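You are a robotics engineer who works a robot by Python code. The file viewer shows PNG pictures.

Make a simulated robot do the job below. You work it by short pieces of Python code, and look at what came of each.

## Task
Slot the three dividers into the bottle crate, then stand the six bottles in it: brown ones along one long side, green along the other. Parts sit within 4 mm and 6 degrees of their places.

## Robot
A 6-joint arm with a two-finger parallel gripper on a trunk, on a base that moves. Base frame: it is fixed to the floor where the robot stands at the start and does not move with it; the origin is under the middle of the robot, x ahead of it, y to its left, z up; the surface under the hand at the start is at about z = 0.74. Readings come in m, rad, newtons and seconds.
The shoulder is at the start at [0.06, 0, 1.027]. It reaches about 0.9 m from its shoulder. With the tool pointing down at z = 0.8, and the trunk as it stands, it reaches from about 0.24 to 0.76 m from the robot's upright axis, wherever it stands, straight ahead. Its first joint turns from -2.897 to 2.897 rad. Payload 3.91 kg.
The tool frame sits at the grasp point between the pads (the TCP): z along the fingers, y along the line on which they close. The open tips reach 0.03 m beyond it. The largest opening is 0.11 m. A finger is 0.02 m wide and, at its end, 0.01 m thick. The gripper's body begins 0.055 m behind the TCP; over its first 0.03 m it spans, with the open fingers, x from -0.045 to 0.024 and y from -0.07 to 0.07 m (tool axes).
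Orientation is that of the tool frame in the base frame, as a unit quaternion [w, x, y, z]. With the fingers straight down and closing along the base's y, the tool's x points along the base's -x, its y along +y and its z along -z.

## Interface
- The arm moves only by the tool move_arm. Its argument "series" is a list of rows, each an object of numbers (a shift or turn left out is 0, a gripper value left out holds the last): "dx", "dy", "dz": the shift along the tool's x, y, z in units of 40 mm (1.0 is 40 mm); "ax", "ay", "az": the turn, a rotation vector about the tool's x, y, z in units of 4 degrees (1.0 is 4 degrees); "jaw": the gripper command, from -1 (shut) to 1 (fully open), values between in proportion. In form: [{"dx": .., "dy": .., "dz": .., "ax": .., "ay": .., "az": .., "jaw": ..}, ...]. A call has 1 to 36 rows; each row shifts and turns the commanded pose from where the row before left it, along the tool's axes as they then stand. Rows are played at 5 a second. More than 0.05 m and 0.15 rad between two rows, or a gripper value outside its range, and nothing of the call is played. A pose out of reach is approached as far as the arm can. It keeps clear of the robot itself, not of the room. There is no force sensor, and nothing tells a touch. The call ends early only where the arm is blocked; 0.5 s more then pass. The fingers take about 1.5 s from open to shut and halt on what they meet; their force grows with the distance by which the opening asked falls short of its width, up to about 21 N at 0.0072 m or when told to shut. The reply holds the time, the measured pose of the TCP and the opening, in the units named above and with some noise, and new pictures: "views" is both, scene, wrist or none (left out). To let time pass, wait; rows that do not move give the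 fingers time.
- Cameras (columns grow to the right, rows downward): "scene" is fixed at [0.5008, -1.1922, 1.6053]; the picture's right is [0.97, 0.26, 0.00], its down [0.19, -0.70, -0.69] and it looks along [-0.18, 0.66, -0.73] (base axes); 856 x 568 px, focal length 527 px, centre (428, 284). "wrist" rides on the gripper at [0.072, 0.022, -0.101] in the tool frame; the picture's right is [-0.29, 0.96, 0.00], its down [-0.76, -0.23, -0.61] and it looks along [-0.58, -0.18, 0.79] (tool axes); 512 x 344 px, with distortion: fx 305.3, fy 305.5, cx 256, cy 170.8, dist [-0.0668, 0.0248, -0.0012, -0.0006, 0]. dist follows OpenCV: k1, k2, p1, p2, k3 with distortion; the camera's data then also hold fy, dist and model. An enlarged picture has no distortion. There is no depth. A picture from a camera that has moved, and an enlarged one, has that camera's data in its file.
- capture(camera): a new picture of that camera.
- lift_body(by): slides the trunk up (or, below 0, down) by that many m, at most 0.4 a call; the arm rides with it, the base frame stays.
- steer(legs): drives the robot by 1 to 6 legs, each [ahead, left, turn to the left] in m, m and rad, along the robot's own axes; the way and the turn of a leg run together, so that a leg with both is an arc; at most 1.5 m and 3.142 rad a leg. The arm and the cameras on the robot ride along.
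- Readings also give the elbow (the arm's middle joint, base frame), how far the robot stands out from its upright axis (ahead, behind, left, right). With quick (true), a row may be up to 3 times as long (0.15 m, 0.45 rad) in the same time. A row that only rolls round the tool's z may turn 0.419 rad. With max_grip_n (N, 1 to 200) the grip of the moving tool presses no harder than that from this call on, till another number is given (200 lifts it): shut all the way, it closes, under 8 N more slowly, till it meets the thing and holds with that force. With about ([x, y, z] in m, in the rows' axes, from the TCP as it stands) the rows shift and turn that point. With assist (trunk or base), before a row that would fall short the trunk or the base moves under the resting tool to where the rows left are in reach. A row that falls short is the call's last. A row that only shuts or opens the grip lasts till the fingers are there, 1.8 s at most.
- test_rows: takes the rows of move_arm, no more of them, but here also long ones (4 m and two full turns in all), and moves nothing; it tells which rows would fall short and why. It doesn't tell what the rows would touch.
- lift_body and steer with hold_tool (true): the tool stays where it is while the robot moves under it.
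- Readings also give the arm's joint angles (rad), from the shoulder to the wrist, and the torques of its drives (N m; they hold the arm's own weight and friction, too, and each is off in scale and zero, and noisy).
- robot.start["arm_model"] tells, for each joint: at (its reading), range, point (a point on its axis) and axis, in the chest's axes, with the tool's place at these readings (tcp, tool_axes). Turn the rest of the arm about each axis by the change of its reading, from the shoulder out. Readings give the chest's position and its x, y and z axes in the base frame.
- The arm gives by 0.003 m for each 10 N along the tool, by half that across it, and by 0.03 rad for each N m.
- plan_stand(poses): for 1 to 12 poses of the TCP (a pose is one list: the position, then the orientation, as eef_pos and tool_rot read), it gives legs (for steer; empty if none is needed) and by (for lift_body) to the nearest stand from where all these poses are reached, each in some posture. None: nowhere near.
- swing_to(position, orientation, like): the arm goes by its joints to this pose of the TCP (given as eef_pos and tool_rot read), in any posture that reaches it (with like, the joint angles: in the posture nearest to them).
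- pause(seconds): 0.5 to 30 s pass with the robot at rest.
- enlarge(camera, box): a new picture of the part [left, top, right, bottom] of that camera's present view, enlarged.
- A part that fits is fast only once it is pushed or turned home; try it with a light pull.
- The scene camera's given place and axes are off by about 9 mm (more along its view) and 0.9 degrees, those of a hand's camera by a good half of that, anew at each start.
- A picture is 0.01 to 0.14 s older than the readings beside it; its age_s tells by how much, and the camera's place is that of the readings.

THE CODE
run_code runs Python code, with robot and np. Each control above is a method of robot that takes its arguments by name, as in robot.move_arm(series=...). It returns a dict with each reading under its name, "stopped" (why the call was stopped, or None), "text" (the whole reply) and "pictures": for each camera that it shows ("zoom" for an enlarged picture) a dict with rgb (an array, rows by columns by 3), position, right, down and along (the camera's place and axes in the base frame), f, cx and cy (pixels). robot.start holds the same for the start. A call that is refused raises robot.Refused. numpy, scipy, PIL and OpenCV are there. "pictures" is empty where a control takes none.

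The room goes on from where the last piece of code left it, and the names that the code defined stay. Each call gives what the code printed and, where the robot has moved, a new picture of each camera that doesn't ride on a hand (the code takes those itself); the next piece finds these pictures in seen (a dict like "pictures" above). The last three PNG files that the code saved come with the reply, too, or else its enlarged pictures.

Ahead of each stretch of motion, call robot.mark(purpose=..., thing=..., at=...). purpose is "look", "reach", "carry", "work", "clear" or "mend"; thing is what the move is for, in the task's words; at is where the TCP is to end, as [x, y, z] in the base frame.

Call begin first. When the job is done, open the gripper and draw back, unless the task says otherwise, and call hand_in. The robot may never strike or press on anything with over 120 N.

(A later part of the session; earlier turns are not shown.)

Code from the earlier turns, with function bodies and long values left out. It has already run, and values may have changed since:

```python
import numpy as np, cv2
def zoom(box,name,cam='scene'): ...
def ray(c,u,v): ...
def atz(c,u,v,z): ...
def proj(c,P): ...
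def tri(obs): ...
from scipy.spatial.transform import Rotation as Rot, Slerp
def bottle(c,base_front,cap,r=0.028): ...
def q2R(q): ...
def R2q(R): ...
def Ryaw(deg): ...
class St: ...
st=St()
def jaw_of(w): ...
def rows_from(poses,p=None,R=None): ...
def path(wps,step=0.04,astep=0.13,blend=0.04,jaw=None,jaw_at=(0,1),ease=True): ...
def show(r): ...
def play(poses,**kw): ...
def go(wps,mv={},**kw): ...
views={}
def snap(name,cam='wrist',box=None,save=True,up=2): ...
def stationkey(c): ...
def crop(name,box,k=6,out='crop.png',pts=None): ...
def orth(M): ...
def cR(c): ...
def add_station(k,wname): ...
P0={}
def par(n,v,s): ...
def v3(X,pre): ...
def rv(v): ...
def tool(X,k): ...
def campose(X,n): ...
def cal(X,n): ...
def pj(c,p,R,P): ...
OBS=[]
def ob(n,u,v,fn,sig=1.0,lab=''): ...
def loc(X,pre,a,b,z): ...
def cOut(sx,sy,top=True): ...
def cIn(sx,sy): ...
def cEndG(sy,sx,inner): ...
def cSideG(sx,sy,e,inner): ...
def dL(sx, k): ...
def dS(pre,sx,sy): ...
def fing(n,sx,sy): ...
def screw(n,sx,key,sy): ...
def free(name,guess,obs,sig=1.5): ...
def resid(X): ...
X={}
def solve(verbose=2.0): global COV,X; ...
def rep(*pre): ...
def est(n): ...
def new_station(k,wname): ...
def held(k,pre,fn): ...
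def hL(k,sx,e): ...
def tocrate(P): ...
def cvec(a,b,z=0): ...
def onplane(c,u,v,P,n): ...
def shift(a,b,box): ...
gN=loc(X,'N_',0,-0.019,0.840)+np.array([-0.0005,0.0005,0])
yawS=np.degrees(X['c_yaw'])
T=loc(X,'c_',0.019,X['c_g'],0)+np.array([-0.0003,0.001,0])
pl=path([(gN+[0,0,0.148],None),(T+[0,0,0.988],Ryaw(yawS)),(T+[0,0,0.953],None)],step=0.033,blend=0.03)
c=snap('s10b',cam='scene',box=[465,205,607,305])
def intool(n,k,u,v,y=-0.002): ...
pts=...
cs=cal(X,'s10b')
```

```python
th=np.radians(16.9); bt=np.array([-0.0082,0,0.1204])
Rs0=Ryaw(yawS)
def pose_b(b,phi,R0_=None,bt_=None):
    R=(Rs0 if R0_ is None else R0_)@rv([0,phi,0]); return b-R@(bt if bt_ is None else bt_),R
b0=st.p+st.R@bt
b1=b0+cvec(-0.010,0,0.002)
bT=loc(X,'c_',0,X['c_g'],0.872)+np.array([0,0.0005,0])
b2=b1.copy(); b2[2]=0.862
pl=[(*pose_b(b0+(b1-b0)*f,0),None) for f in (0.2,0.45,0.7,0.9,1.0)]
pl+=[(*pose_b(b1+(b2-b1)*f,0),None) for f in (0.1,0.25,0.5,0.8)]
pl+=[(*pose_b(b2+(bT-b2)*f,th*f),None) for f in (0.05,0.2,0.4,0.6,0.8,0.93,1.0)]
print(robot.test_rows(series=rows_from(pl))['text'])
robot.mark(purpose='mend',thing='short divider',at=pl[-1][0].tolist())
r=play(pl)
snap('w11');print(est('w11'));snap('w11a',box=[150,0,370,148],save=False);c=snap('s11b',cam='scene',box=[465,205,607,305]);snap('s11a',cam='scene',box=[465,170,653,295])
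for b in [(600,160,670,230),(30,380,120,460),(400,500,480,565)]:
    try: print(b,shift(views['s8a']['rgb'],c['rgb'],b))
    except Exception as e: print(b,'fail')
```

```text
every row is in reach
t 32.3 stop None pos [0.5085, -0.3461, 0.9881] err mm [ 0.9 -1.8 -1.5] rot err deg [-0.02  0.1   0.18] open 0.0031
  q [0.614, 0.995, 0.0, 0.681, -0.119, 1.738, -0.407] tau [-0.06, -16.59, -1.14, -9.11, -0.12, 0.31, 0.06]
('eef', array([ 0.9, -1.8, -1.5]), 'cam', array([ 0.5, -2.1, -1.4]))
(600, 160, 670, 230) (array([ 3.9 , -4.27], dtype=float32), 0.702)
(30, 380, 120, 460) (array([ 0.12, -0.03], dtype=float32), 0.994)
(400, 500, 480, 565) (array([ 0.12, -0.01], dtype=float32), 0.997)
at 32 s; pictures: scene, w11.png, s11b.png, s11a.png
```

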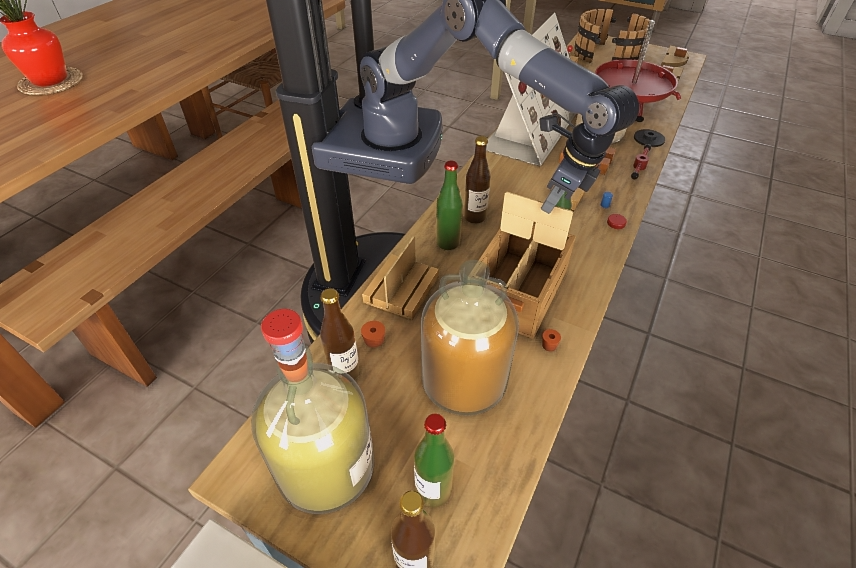

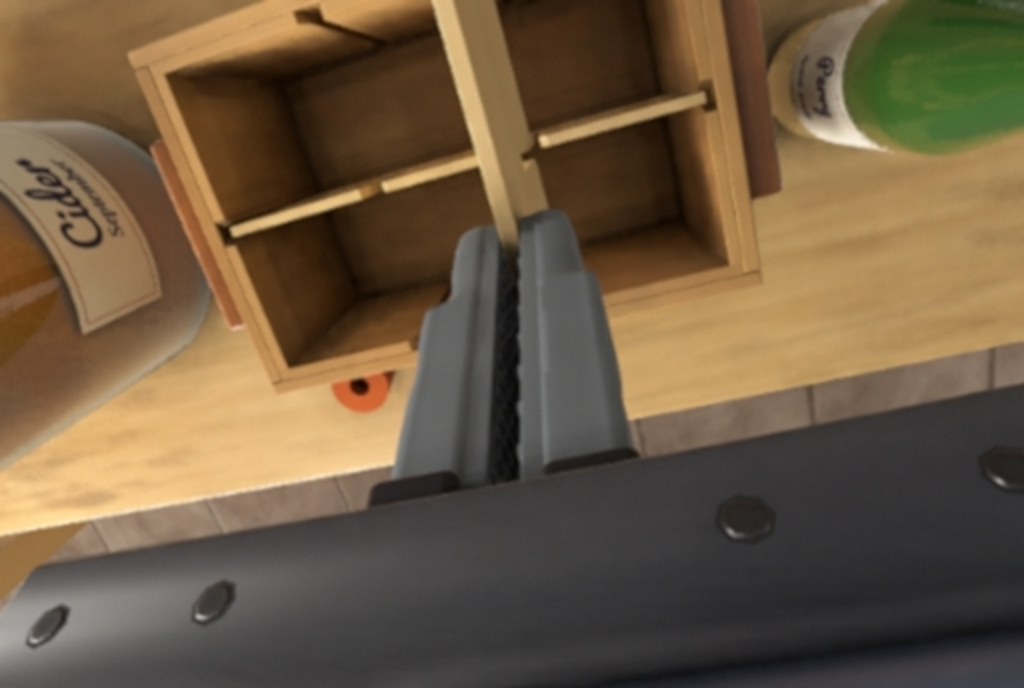

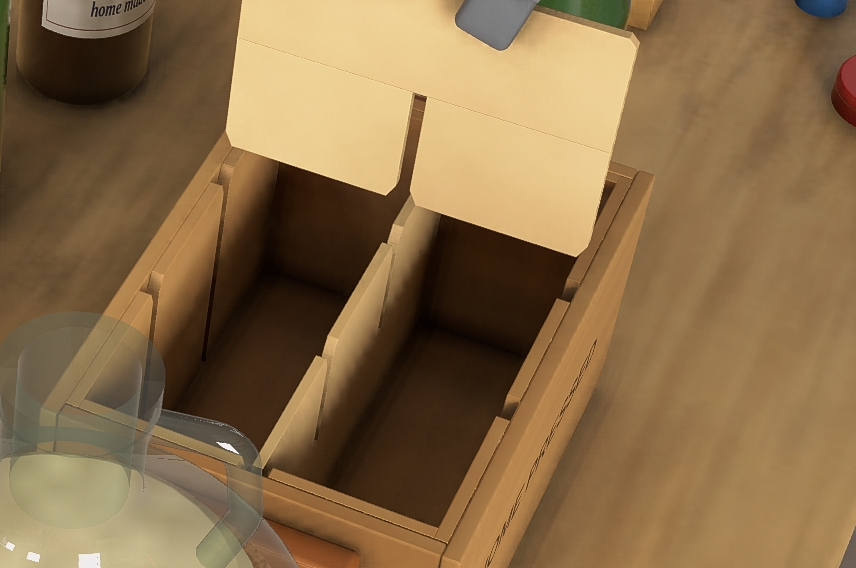

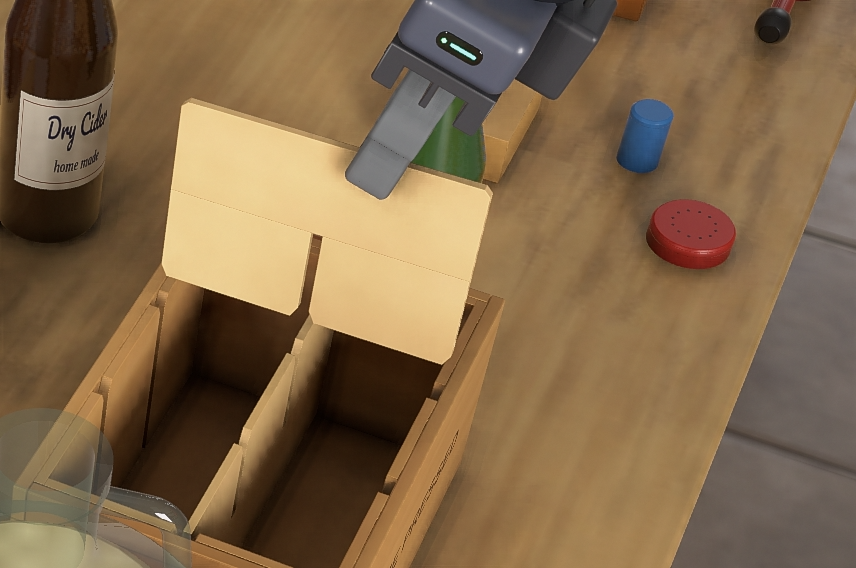

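```python
snap('w11b',box=[50,0,270,200]);snap('w11c',box=[210,0,410,150])
```

```text
at 32 s; pictures: w11b.png, w11c.png
```

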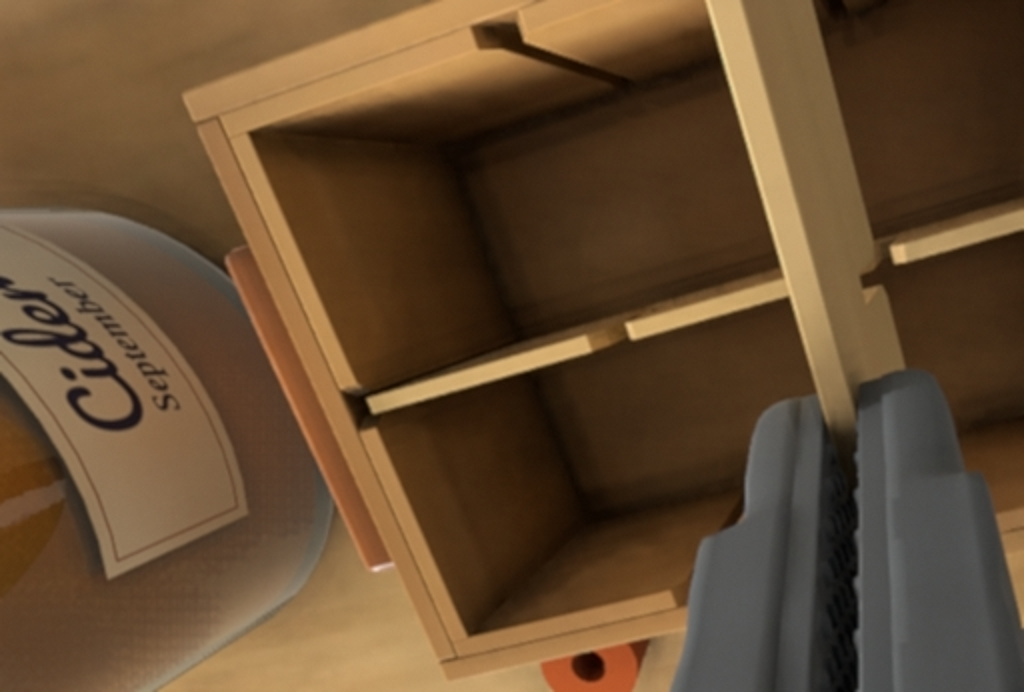

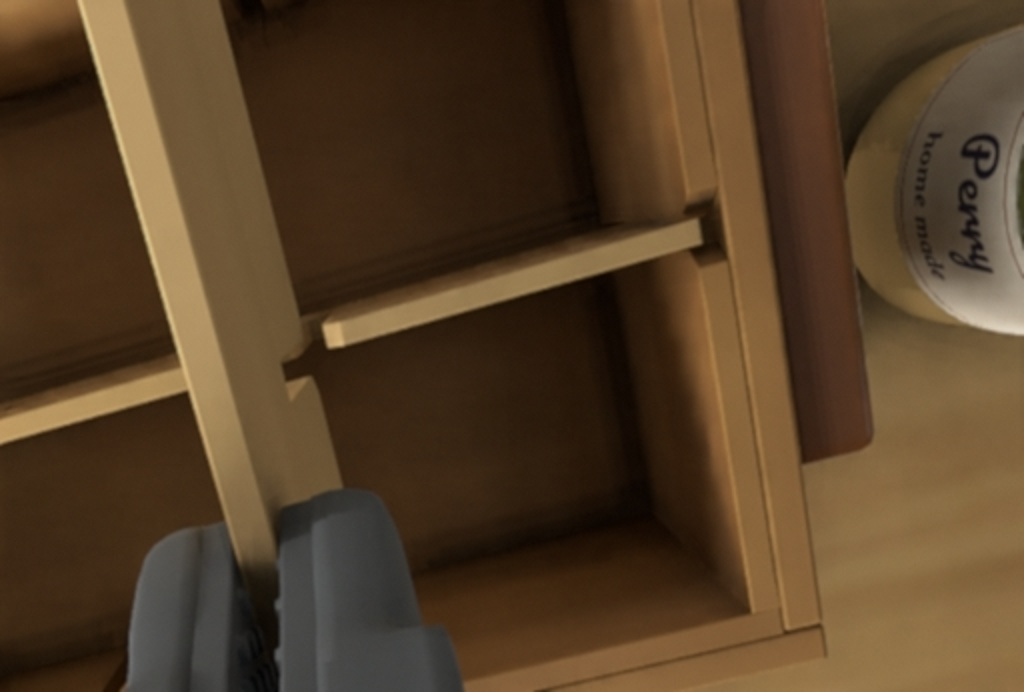

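```python
new_station(11,'w11')
ob('w11b',183,95,cOut(-1,-1),lab='D');ob('w11b',248,131,cIn(-1,-1),lab='Di');ob('w11b',469,636,cIn(1,-1),lab='Ci');ob('w11b',448,680,cOut(1,-1),1.5,'C')
ob('w11c',751,611,cIn(1,1),lab='Bi');ob('w11c',827,656,cOut(1,1),lab='B')
for n,u,v,a in [('w11b',470,27,(-1,-1,-1,0)),('w11b',478,50,(-1,-1,-1,1)),('w11b',516,12,(-1,-1,1,0)),('w11b',670,590,(1,-1,-1,1)),('w11b',676,608,(1,-1,-1,0))]: ob(n,u,v,cSideG(*a),1.2,'sg')
for n,u,v,a in [('w11c',716,187,(1,-1,0)),('w11c',727,259,(1,1,0)),('w11c',700,266,(1,1,1)),('w11b',359,429,(-1,1,0)),('w11b',339,391,(-1,-1,0))]: ob(n,u,v,cEndG(*a),1.2,'g')
for n,v,s in (('n_x',0.020,.01),('n_y',0,.0005),('n_z',.0245,.01),('n_rx',0,.008),('n_ry',-th,.05),('n_rz',0,.008),('S_h',.070,.003),('S_b',.067,.003),('S_c',.005,.003),('S_m',.0058,.002),('S_s',.0024,.001),('S_d',.049,.003)): par(n,v,s)
def shortpt(k,pre,name,sx,sy):
    f={'T':lambda X:[sx*X['M_h'],sy*X['d_t'],0],'B2':lambda X:[sx*X['S_h'],sy*X['d_t'],X['d_H']-X['S_c']],'B':lambda X:[sx*X['S_b'],sy*X['d_t'],X['d_H']],
       'm':lambda X:[sx*X['S_m'],sy*X['d_t'],X['d_H']],'s':lambda X:[sx*X['S_s'],sy*X['d_t'],X['S_d']],'seam':lambda X:[sx*X['S_h'],sy*X['d_t'],X['S_d']]}[name]
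    return held(k,pre,f)
for n,u,v,nm,sx,sy in [('s11b',226,131,'B2',1,-1),('s11b',232,146,'B',1,-1),('s11b',389,194,'m',1,-1),('s11b',415,204,'m',-1,-1),('s11b',575,256,'B',-1,-1),('s11b',588,246,'B2',-1,-1),('s11b',413,93,'s',1,-1),('s11b',426,97,'s',-1,-1),('s11b',238,39,'seam',1,-1),('s11b',611,153,'seam',-1,-1),('s11b',630,35,'T',-1,-1),
   ('s11a',186,104,'T',1,-1),('s11a',484,188,'T',-1,-1),('s11a',163,264,'B2',1,-1),('s11a',167,275,'B',1,-1),('s11a',444,364,'B',-1,-1),('s11a',291,315,'m',1,-1),('s11a',313,323,'m',-1,-1),
   ('w11c',305,345,'m',1,1),('w11c',315,378,'m',-1,1),('w11c',289,402,'s',-1,1),('w11c',282,365,'s',1,1)]:
    ob(n,u,v,shortpt(11,'n_',nm,sx,sy),1.2,'n'+nm)
for i,(u,v,sy,z,s) in enumerate([(78,0,-1,0,.05),(222,520,-1,0,0),(124,0,1,0,.05),(270,520,1,0,0),(218,0,1,1,.05),(343,487,1,1,-.02)]):
    par(f'un{i}',s,.1); ob('w11c',u,v,held(11,'n_',lambda X,i=i,sy=sy,z=z:[X[f'un{i}'],sy*X['d_t'],z*X['d_H']]),1,'nedge')
solve(); rep('c_','tz');rep('n_','S_','d_');rep('st11');rep('w_')
def report(k,pre):
    for s in (-1,1):
        for z in (0,X['d_H']): print(s,round(z,3),tocrate(held(k,pre,lambda X:[s*X['S_h'],0,z])(X)))
    print('tool-cmd',tool(X,k)[0]-st.p)
report(11,'n_')
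```

```text
rms 0.6966334803447064 n 254
   s11b nB [575. 256.] [ 2.5 -1. ]
   w11c nm [152.5 172.5] [-1.4 -7.2]
   w11c nm [157.5 189. ] [0.8 4.6]
c_x 0.4738±0.4; c_y -0.3727±0.5; c_yaw -0.2117±1.5; c_top 0.8529±1.0; c_a 0.0773±0.2; c_b 0.1115±0.3; c_w 0.0064±0.1; c_l 0.0049±0.1; c_m 0.0058±0.1; c_g 0.0341±0.1; tz 0.7437±1.6
d_top 0.8452±1.0; d_t 0.0020±0.0; d_H 0.0993±0.5; n_x 0.0210±0.3; n_y -0.0002±0.1; n_z 0.0253±1.1; n_rx -0.0019±2.3; n_ry -0.3129±2.9; n_rz 0.0011±2.9; S_h 0.0699±0.3; S_b 0.0670±0.3; S_c 0.0059±0.4; S_m 0.0045±0.3; S_s 0.0023±0.2; S_d 0.0499±0.5
st11_x -0.0000±0.5; st11_rx 0.0000±1.4; st11_y 0.0008±0.5; st11_ry -0.0005±1.4; st11_z 0.0007±0.5; st11_rz -0.0008±1.1
w_x -0.0029±0.3; w_rx 0.0090±1.3; w_y -0.0032±0.2; w_ry -0.0047±1.6; w_z 0.0068±1.0; w_rz -0.0068±1.4
-1 0 [ 70.2959  33.6589 118.924 ]
-1 0.099 [71.8062 33.7518 19.5903]
1 0 [-69.5556  33.4996 116.7976]
1 0.099 [-68.0453  33.5925  17.4638]
tool-cmd [ 0.0007 -0.0011 -0.0008]
at 32 s; pictures: none, as the robot has not moved
```

```python
OBS[:]=[o for o in OBS if not (o[0]=='w11c' and o[4]=='nm')]
solve(); report(11,'n_')
def held_frame(k,pre):
    p,R=tool(X,k); return p+R@(v3(X,pre)+rv(v3(X,pre+'r'))@np.array([0,0,X['d_H']])), R@rv(v3(X,pre+'r'))
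def corrected(k,pre,target,Rt):
    """commanded pose that brings the held part's bottom centre to target, upright"""
    b,Rd=held_frame(k,pre); dR=Rt@Rd.T
    return target+dR@(st.p-b), dR@st.R
pT,RT=corrected(11,'n_',loc(X,'c_',0,X['c_g']+0.0003,X['c_top']),Ryaw(np.degrees(X['c_yaw'])))
print(pT-st.p,np.degrees(Rot.from_matrix(RT@st.R.T).as_rotvec()))
robot.mark(purpose='carry',thing='short divider',at=(pT+[0,0,-0.102]).tolist())
pl=[(pT+[0,0,z],RT,None) for z in (0.012,0.005,0.0,-0.005,-0.011,-0.018)]
r=play(pl)
snap('w12c',box=[210,0,410,150]);print(est('w12c'));c=snap('s12b',cam='scene',box=[465,205,607,305])
```

```text
rms 0.6053668493310432 n 252
   s11b nB [575. 256.] [ 2.5 -1. ]
-1 0 [ 70.294   33.6609 118.9261]
-1 0.099 [71.7996 33.7197 19.6248]
1 0 [-69.5552  33.5106 116.8057]
1 0.099 [-68.0496  33.5694  17.5043]
tool-cmd [ 0.0007 -0.0011 -0.0008]
[ 0.0001  0.0008 -0.019 ] [ 0.1499  0.8563 -0.0618]
t 33.9 stop None pos [0.5074, -0.3454, 0.9519] err mm [-0.3 -1.9 -0.7] rot err deg [0.24 0.03 0.07] open 0.0031
  q [0.614, 1.033, 0.0, 0.723, -0.119, 1.672, -0.4] tau [0.28, -15.78, -1.16, -9.5, 0.04, 0.3, 0.02]
('eef', array([-0.3, -1.9, -0.7]), 'cam', array([-0.3, -0.9, -2.1]))
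at 34 s; pictures: scene, w12c.png, s12b.png
```

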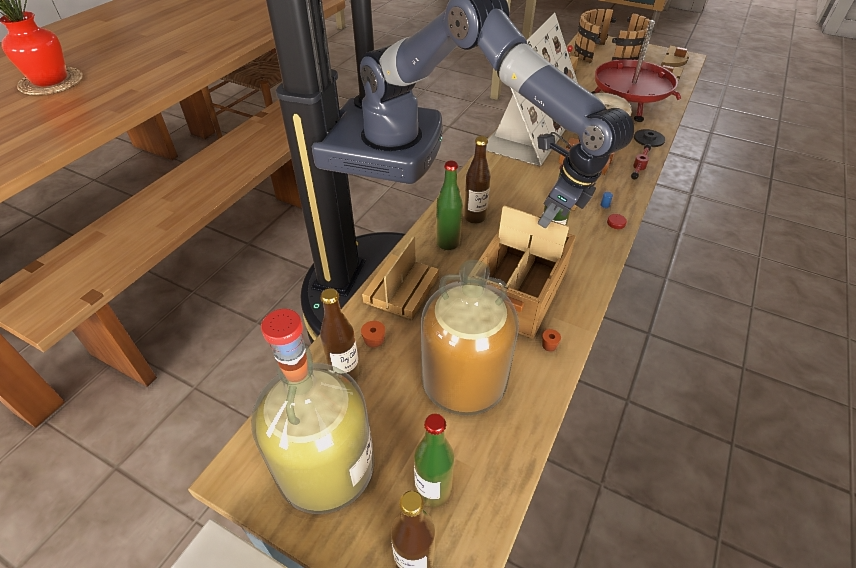

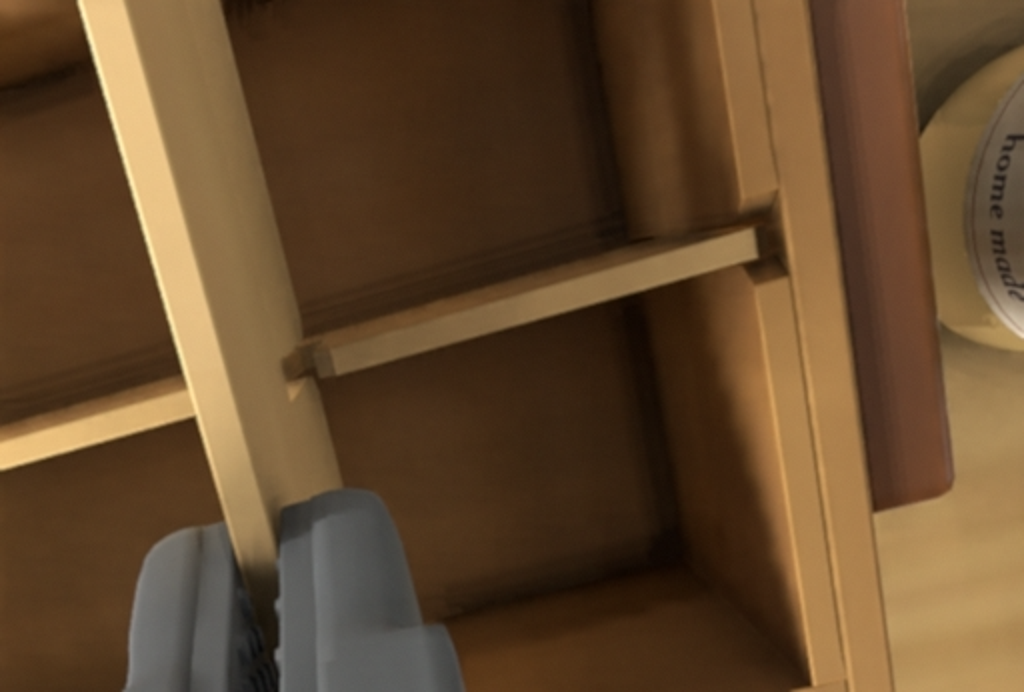

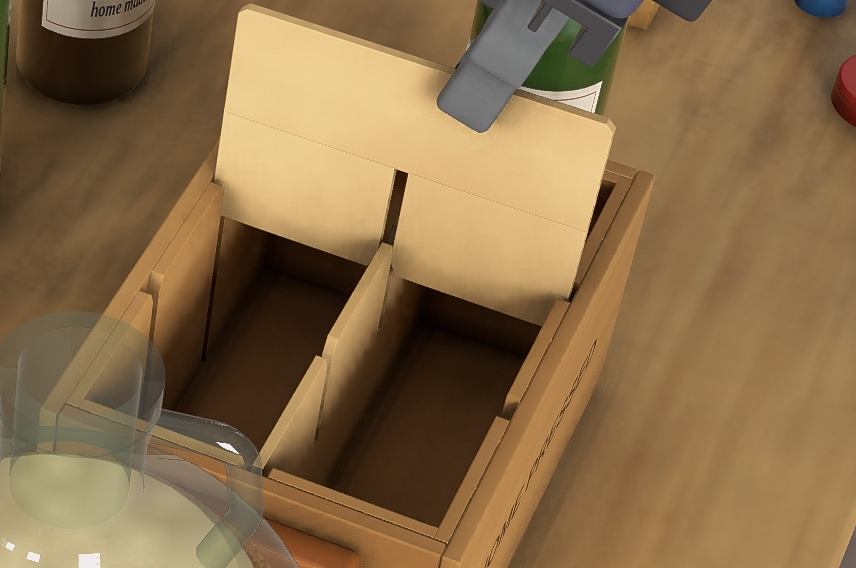

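```python
robot.mark(purpose='work',thing='short divider',at=(pT+[0,0,-0.1035]).tolist())
pl=[(pT+[0,0,z],RT,None) for z in (-0.025,-0.036,-0.046,-0.054,-0.063,-0.075,-0.087,-0.096,-0.101,-0.1035)]
r=play(pl)
snap('w13c',box=[180,0,410,170]);print(est('w13c'));c=snap('s13b',cam='scene',box=[465,205,607,305])
```

```text
t 36.1 stop None pos [0.5086, -0.3457, 0.8694] err mm [ 0.9 -2.2  2.3] rot err deg [0.25 0.01 0.19] open 0.0031
  q [0.614, 1.133, 0.0, 0.791, -0.117, 1.504, -0.38] tau [0.06, -14.31, -1.09, -7.81, 0.14, -0.26, 0.02]
('eef', array([ 0.9, -2.2,  2.3]), 'cam', array([-0.3, -1.5,  0.7]))
at 36 s; pictures: scene, w13c.png, s13b.png
```

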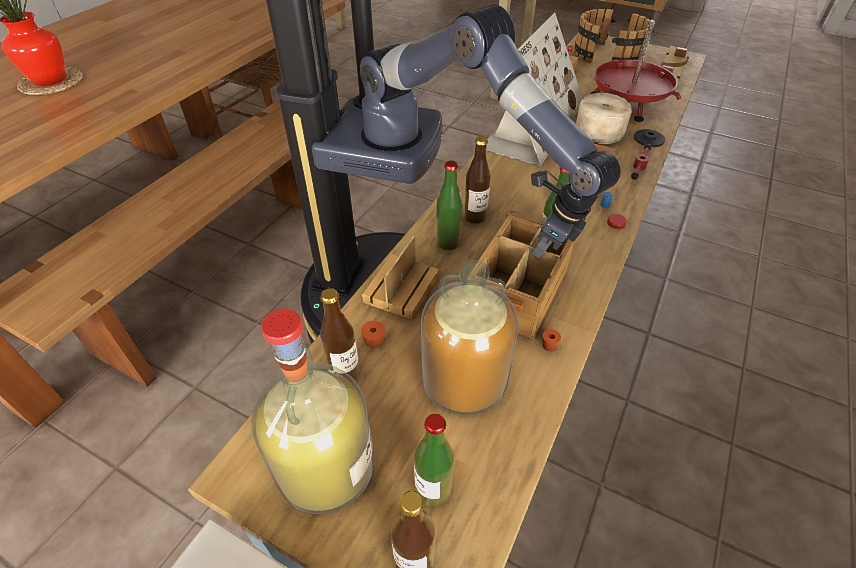

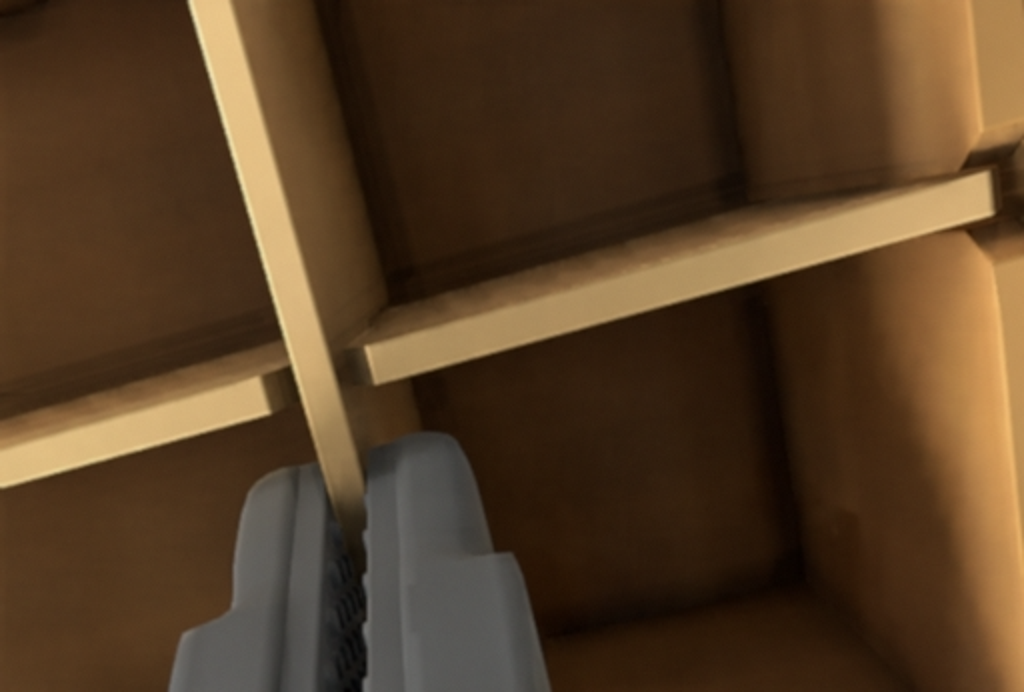

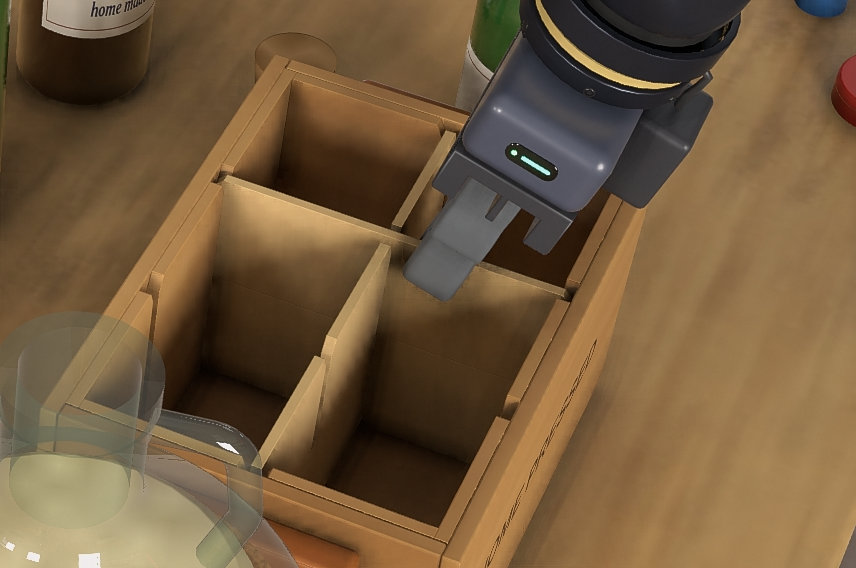

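```python
yawM=np.degrees(X['M_yaw'])-90
gM=loc(X,'M_',0,-0.019,0.838)+np.array([0.0006,0.0,0])
p=st.p.copy()
robot.mark(purpose='clear',thing='short divider',at=(p+[0,0,0.04]).tolist())
pl=[(p,st.R,jaw_of(0.024))]
r=play(pl)
robot.mark(purpose='reach',thing='short divider',at=gM.tolist())
full=path([(p+[0,0,0.062],None),(gM+[0,0,0.09],Ryaw(yawM)),(gM,None)],step=0.035,blend=0.028)
r=play(full+[(gM,Ryaw(yawM),None),(gM,Ryaw(yawM),-1.0)])
snap('w14a',box=[170,0,390,148]);print(est('w14a'));snap('s14',cam='scene',box=[330,205,488,310]);snap('s14b',cam='scene',box=[465,205,607,305])
```

```text
t 36.9 stop None pos [0.5076, -0.3445, 0.8662] err mm [-0.1 -1.  -0.9] rot err deg [0.25 0.01 0.19] open 0.024
  q [0.614, 1.133, 0.0, 0.796, -0.117, 1.501, -0.38] tau [-0.15, -16.08, -1.09, -8.77, -0.02, 0.29, 0.05]
t 41.8 stop None pos [0.2208, -0.4575, 0.8387] err mm [ 0.7 -2.5  0.7] rot err deg [-0.16  0.01  0.02] open 0.0033
  q [1.232, 0.846, 0.0, 1.454, 0.0, 0.84, 0.487] tau [-0.03, -12.53, -1.26, -5.6, 0.08, -0.01, 0.07]
('eef', array([ 0.7, -2.5,  0.7]), 'cam', array([-1. , -1.9,  0.8]))
at 42 s; pictures: scene, w14a.png, s14.png, s14b.png
```

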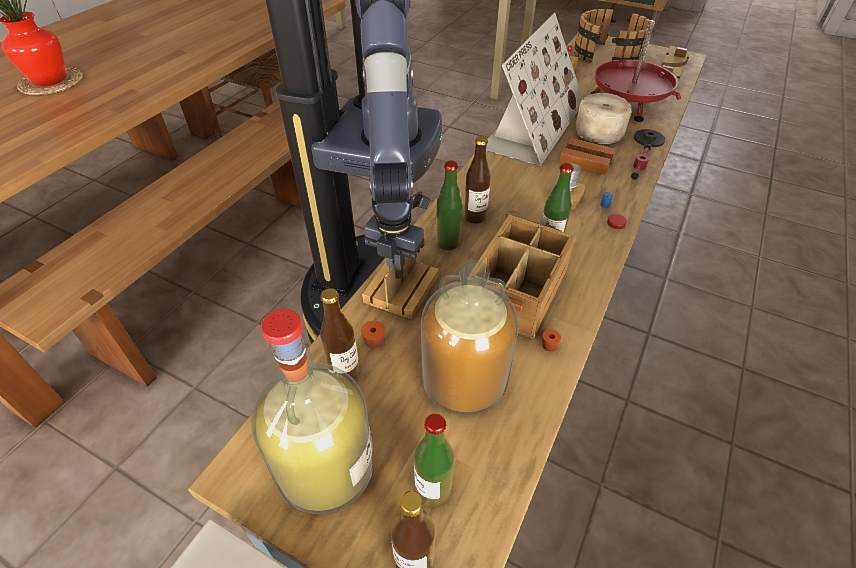

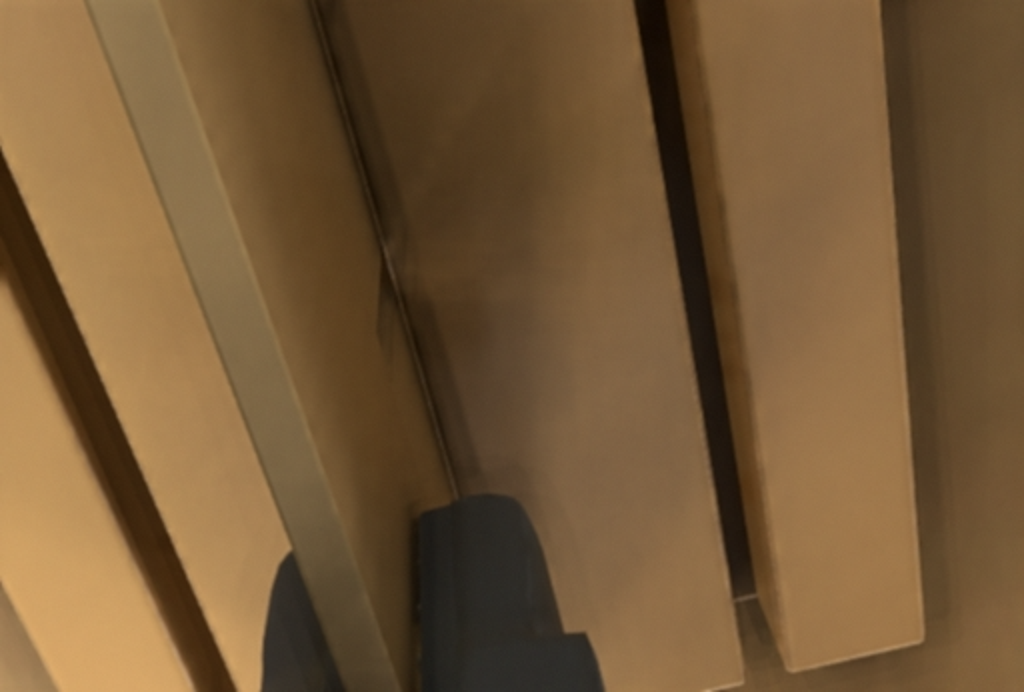

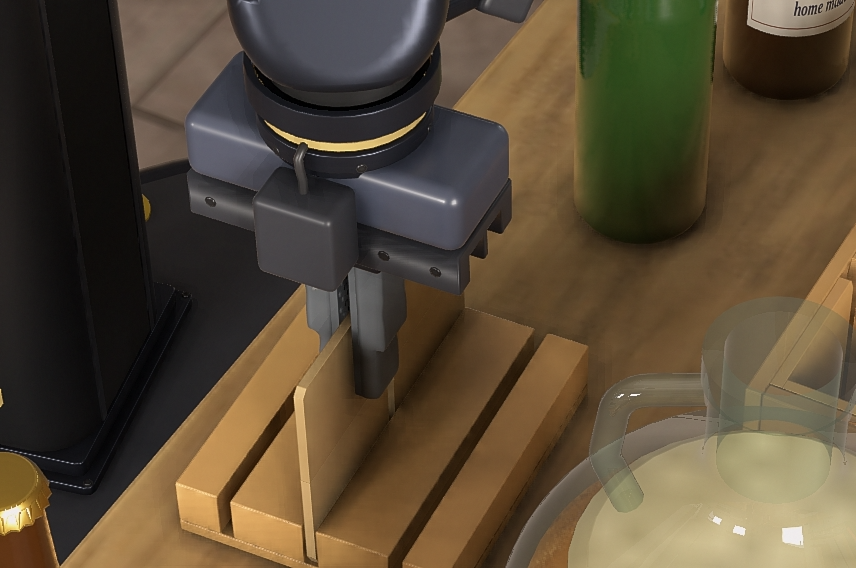

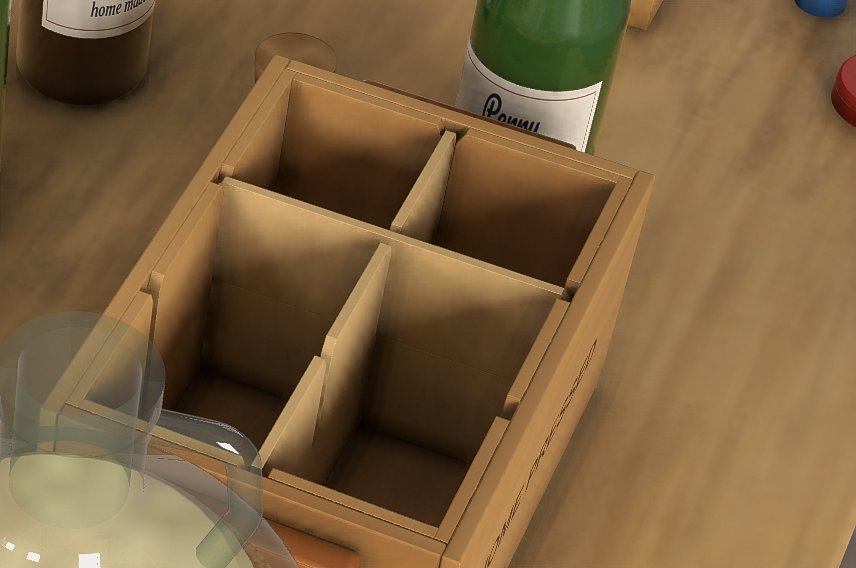

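```python
T=loc(X,'c_',0.021,-X['c_g'],0)+np.array([-0.0003,0.001,0])
robot.mark(purpose='carry',thing='short divider',at=[T[0],T[1],0.843])
pl=path([(gM+[0,0,0.165],None),(T+[0,0,1.003],Ryaw(yawS)),(T+[0,0,0.985],None)],step=0.033,blend=0.04)
r=play(pl)
snap('w15');print(est('w15'));snap('s15a',cam='scene',box=[455,180,643,305]);snap('w15c',box=[130,0,410,190])
```

```text
t 46.2 stop None pos [0.4867, -0.4109, 0.9847] err mm [-0.2 -1.5 -0.3] rot err deg [ 0.    0.   -0.05] open 0.0033
  q [0.766, 0.897, 0.0, 0.846, 0.0, 1.398, -0.553] tau [-0.28, -15.17, -1.16, -9.38, 0.12, -0.11, 0.06]
('eef', array([-0.2, -1.5, -0.3]), 'cam', array([-0.7, -1.8, -1.3]))
at 46 s; pictures: scene, w15.png, s15a.png, w15c.png
```

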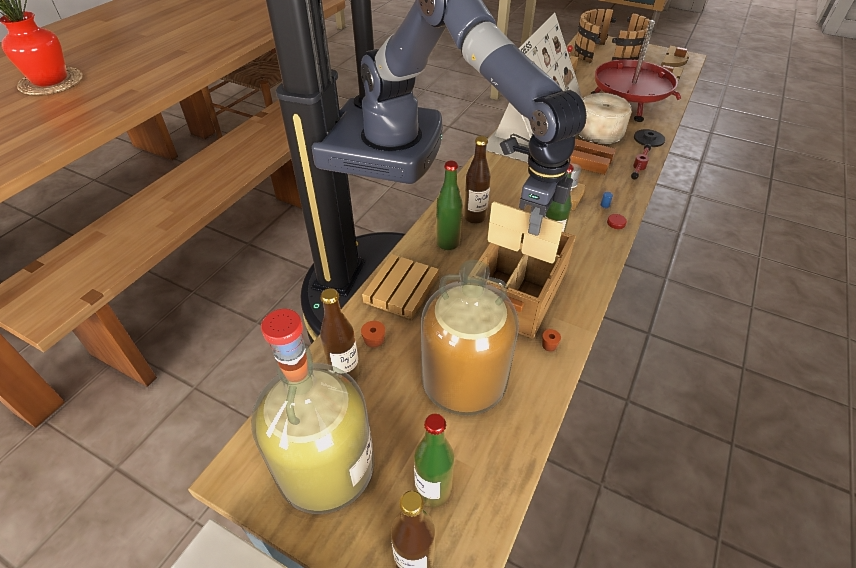

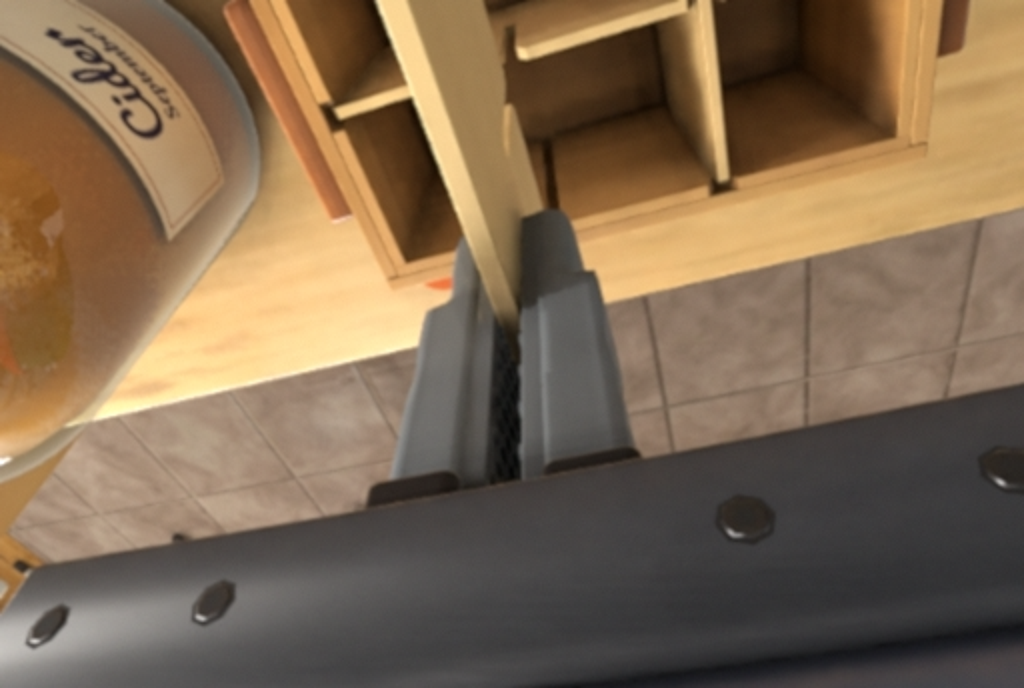

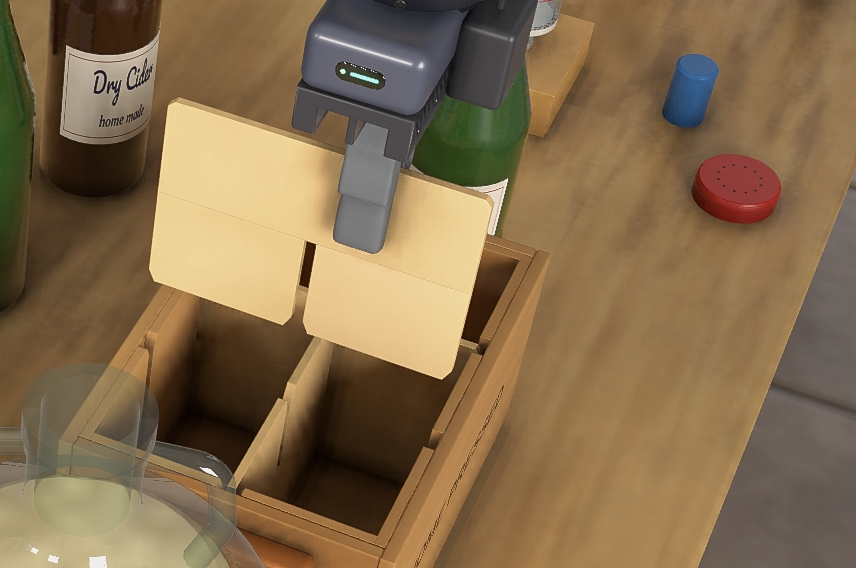

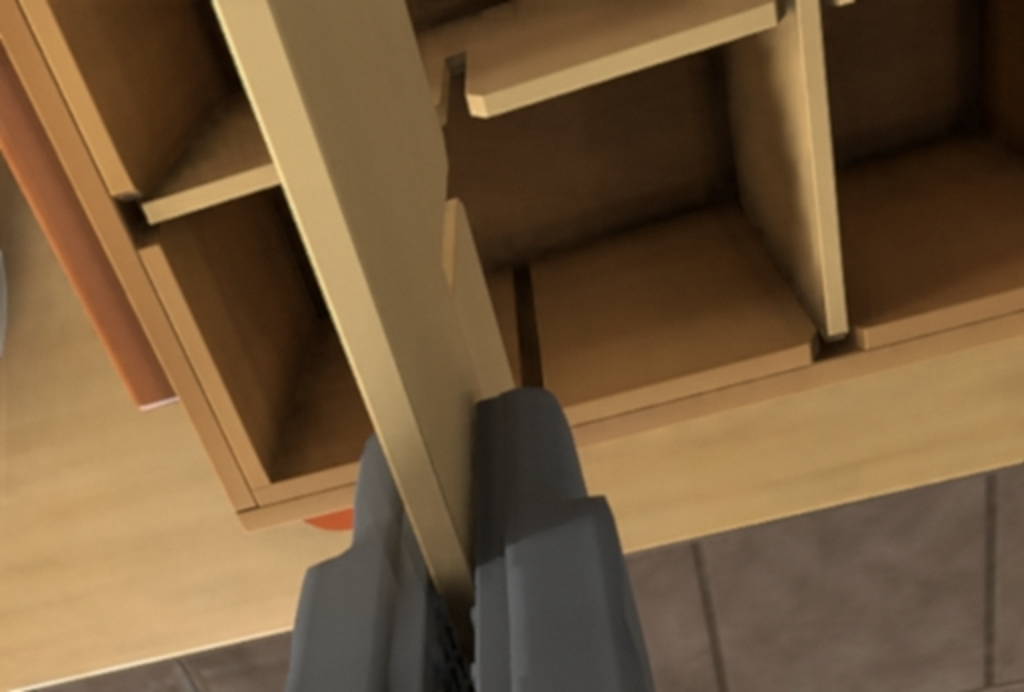

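```python
new_station(15,'w15')
ob('w15c',272,482,cIn(1,-1),lab='Ci');ob('w15c',246,530,cOut(1,-1),1.5,'C');ob('w15',895,137,cIn(1,1),lab='Bi');ob('w15',927,155,cOut(1,1),lab='B')
for n,u,v,a in [('w15c',811,343,(1,1,-1,1)),('w15c',812,362,(1,1,-1,0)),('w15c',861,331,(1,1,1,1)),('w15c',862,350,(1,1,1,0))]: ob(n,u,v,cSideG(*a),1.2,'sg')
for n,u,v,a in [('w15c',138,249,(-1,1,0)),('w15c',113,198,(-1,-1,0)),('w15c',159,242,(-1,1,1))]: ob(n,u,v,cEndG(*a),1.2,'g')
for n,v,s in (('m_x',0.021,.01),('m_y',0,.0005),('m_z',-.007,.01),('m_rx',0,.008),('m_ry',0,.03),('m_rz',0,.008)): par(n,v,s)
for n,u,v,nm,sx,sy in [('s15a',176,102,'T',1,-1),('s15a',485,199,'T',-1,-1),('s15a',150,269,'B2',1,-1),('s15a',154,281,'B',1,-1),('s15a',443,379,'B',-1,-1),('s15a',453,370,'B2',-1,-1),('s15a',284,325,'m',1,-1),('s15a',308,333,'m',-1,-1),('s15a',305,240,'s',1,-1),('s15a',316,244,'s',-1,-1),('s15a',159,193,'seam',1,-1),('s15a',472,294,'seam',-1,-1),('w15c',452,292,'s',-1,1)]:
    ob(n,u,v,shortpt(15,'m_',nm,sx,sy),1.2,'m'+nm)
for i,(u,v,sy,z,s) in enumerate([(212,0,-1,0,.05),(375,436,-1,0,0),(269,0,1,0,.05),(440,495,1,0,0),(406,0,1,1,.05),(513,386,1,1,-.02)]):
    par(f'um{i}',s,.1); ob('w15c',u,v,held(15,'m_',lambda X,i=i,sy=sy,z=z:[X[f'um{i}'],sy*X['d_t'],z*X['d_H']]),1,'medge')
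solve(); rep('c_');rep('m_');report(15,'m_')
```

```text
rms 0.6134972537604828 n 282
   zr Lb [189. 538.] [3.1 0.2]
   s11b nB [575. 256.] [ 2.7 -0.7]
c_x 0.4738±0.4; c_y -0.3726±0.4; c_yaw -0.2114±1.4; c_top 0.8528±1.0; c_a 0.0773±0.2; c_b 0.1114±0.2; c_w 0.0064±0.1; c_l 0.0049±0.1; c_m 0.0057±0.1; c_g 0.0341±0.1
m_x 0.0213±0.4; m_y -0.0004±0.2; m_z -0.0064±1.1; m_rx -0.0053±2.7; m_ry -0.0079±3.4; m_rz 0.0036±3.1
-1 0 [ 69.1193 -35.8092 139.1931]
-1 0.1 [ 69.7443 -35.4238  39.6406]
1 0 [-70.8385 -35.1856 138.3168]
1 0.1 [-70.2134 -34.8003  38.7643]
tool-cmd [-0.0005 -0.0017  0.0001]
at 46 s; pictures: none, as the robot has not moved
```

```python
pT,RT=corrected(15,'m_',loc(X,'c_',0,-X['c_g'],X['c_top']),Ryaw(np.degrees(X['c_yaw'])))
print(pT-st.p,np.degrees(Rot.from_matrix(RT@st.R.T).as_rotvec()))
pl=[(pT+[0,0,z],RT,None) for z in (0.032,0.02,0.009,0.002,-0.004,-0.011,-0.018)]
r=play(pl)
snap('w16c',box=[130,0,410,190]);print(est('w16c'));c=snap('s16b',cam='scene',box=[465,205,607,305])
```

```text
[ 0.0011  0.0013 -0.0393] [-0.1422  0.3979  0.2546]
t 48.1 stop None pos [0.489, -0.4106, 0.9281] err mm [ 1.  -2.5  0.4] rot err deg [0.09 0.18 0.17] open 0.0033
  q [0.761, 0.958, 0.0, 0.913, -0.009, 1.276, -0.553] tau [0.16, -15.78, -1.22, -9.31, 0.1, -0.11, 0.03]
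('eef', array([ 1. , -2.5,  0.4]), 'cam', array([-0.6, -1.2, -1.3]))
at 48 s; pictures: scene, w16c.png, s16b.png
```

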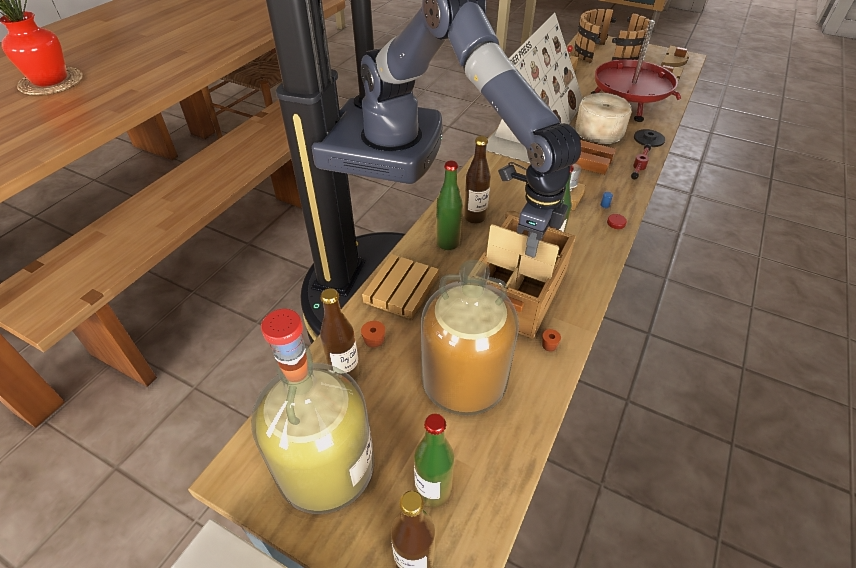

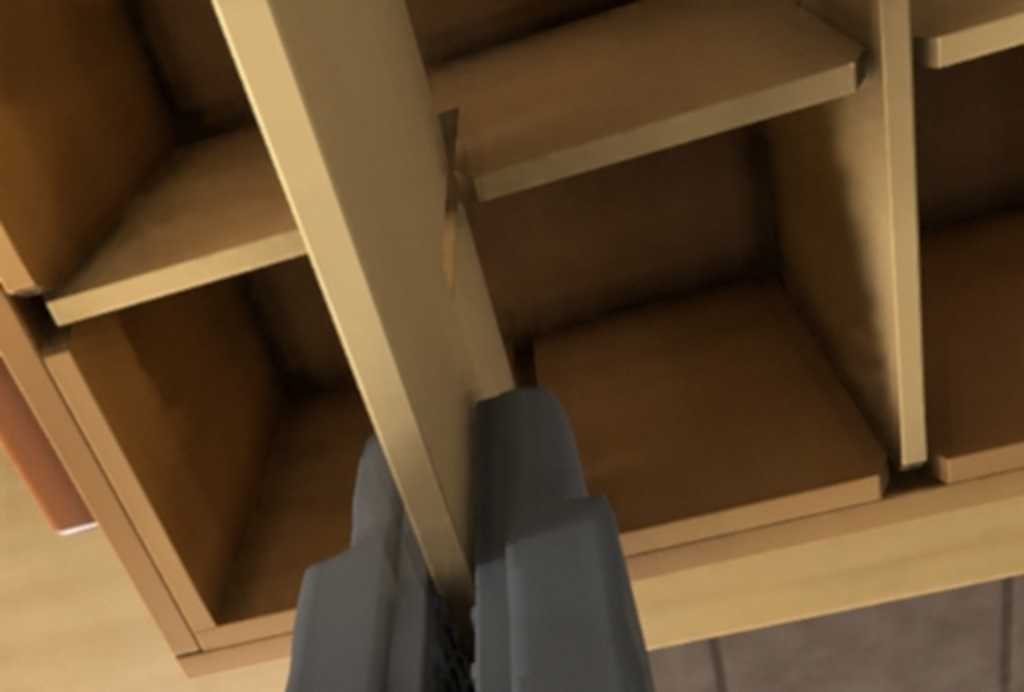

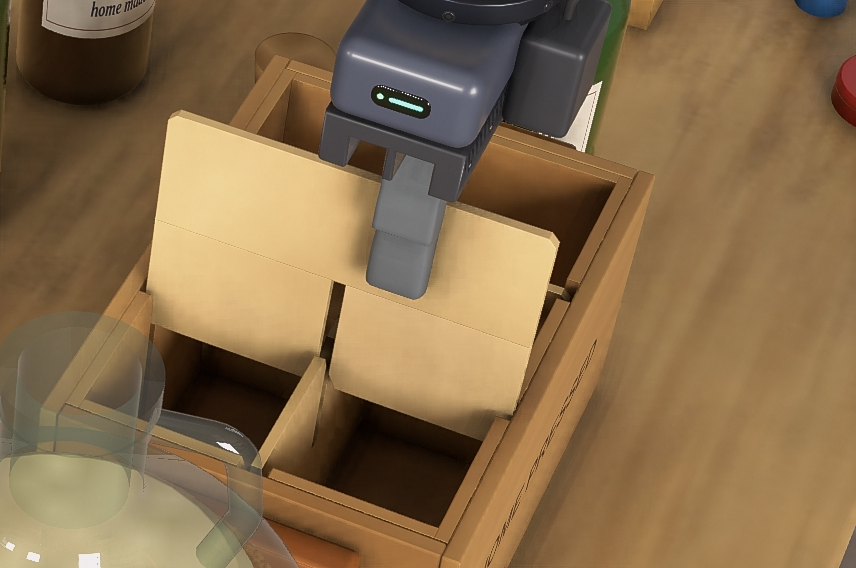

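```python
robot.mark(purpose='work',thing='short divider',at=(pT+[0,0,-0.104]).tolist())
pl=[(pT+[0,0,z],RT,None) for z in (-0.025,-0.036,-0.046,-0.054,-0.063,-0.075,-0.087,-0.096,-0.1015,-0.104)]
r=play(pl)
snap('w17c',box=[130,0,410,190]);print(est('w17c'));c=snap('s17b',cam='scene',box=[465,205,607,305])
```

```text
t 50.5 stop None pos [0.4877, -0.4097, 0.8436] err mm [-0.3 -1.6  1.9] rot err deg [ 0.05 -0.16  0.17] open 0.0033
  q [0.761, 1.072, 0.0, 0.967, -0.005, 1.101, -0.555] tau [-0.98, -12.98, -1.17, -6.61, 0.16, -0.03, 0.06]
('eef', array([-0.3, -1.6,  1.9]), 'cam', array([-2.2, -1.2,  2.6]))
at 50 s; pictures: scene, w17c.png, s17b.png
```

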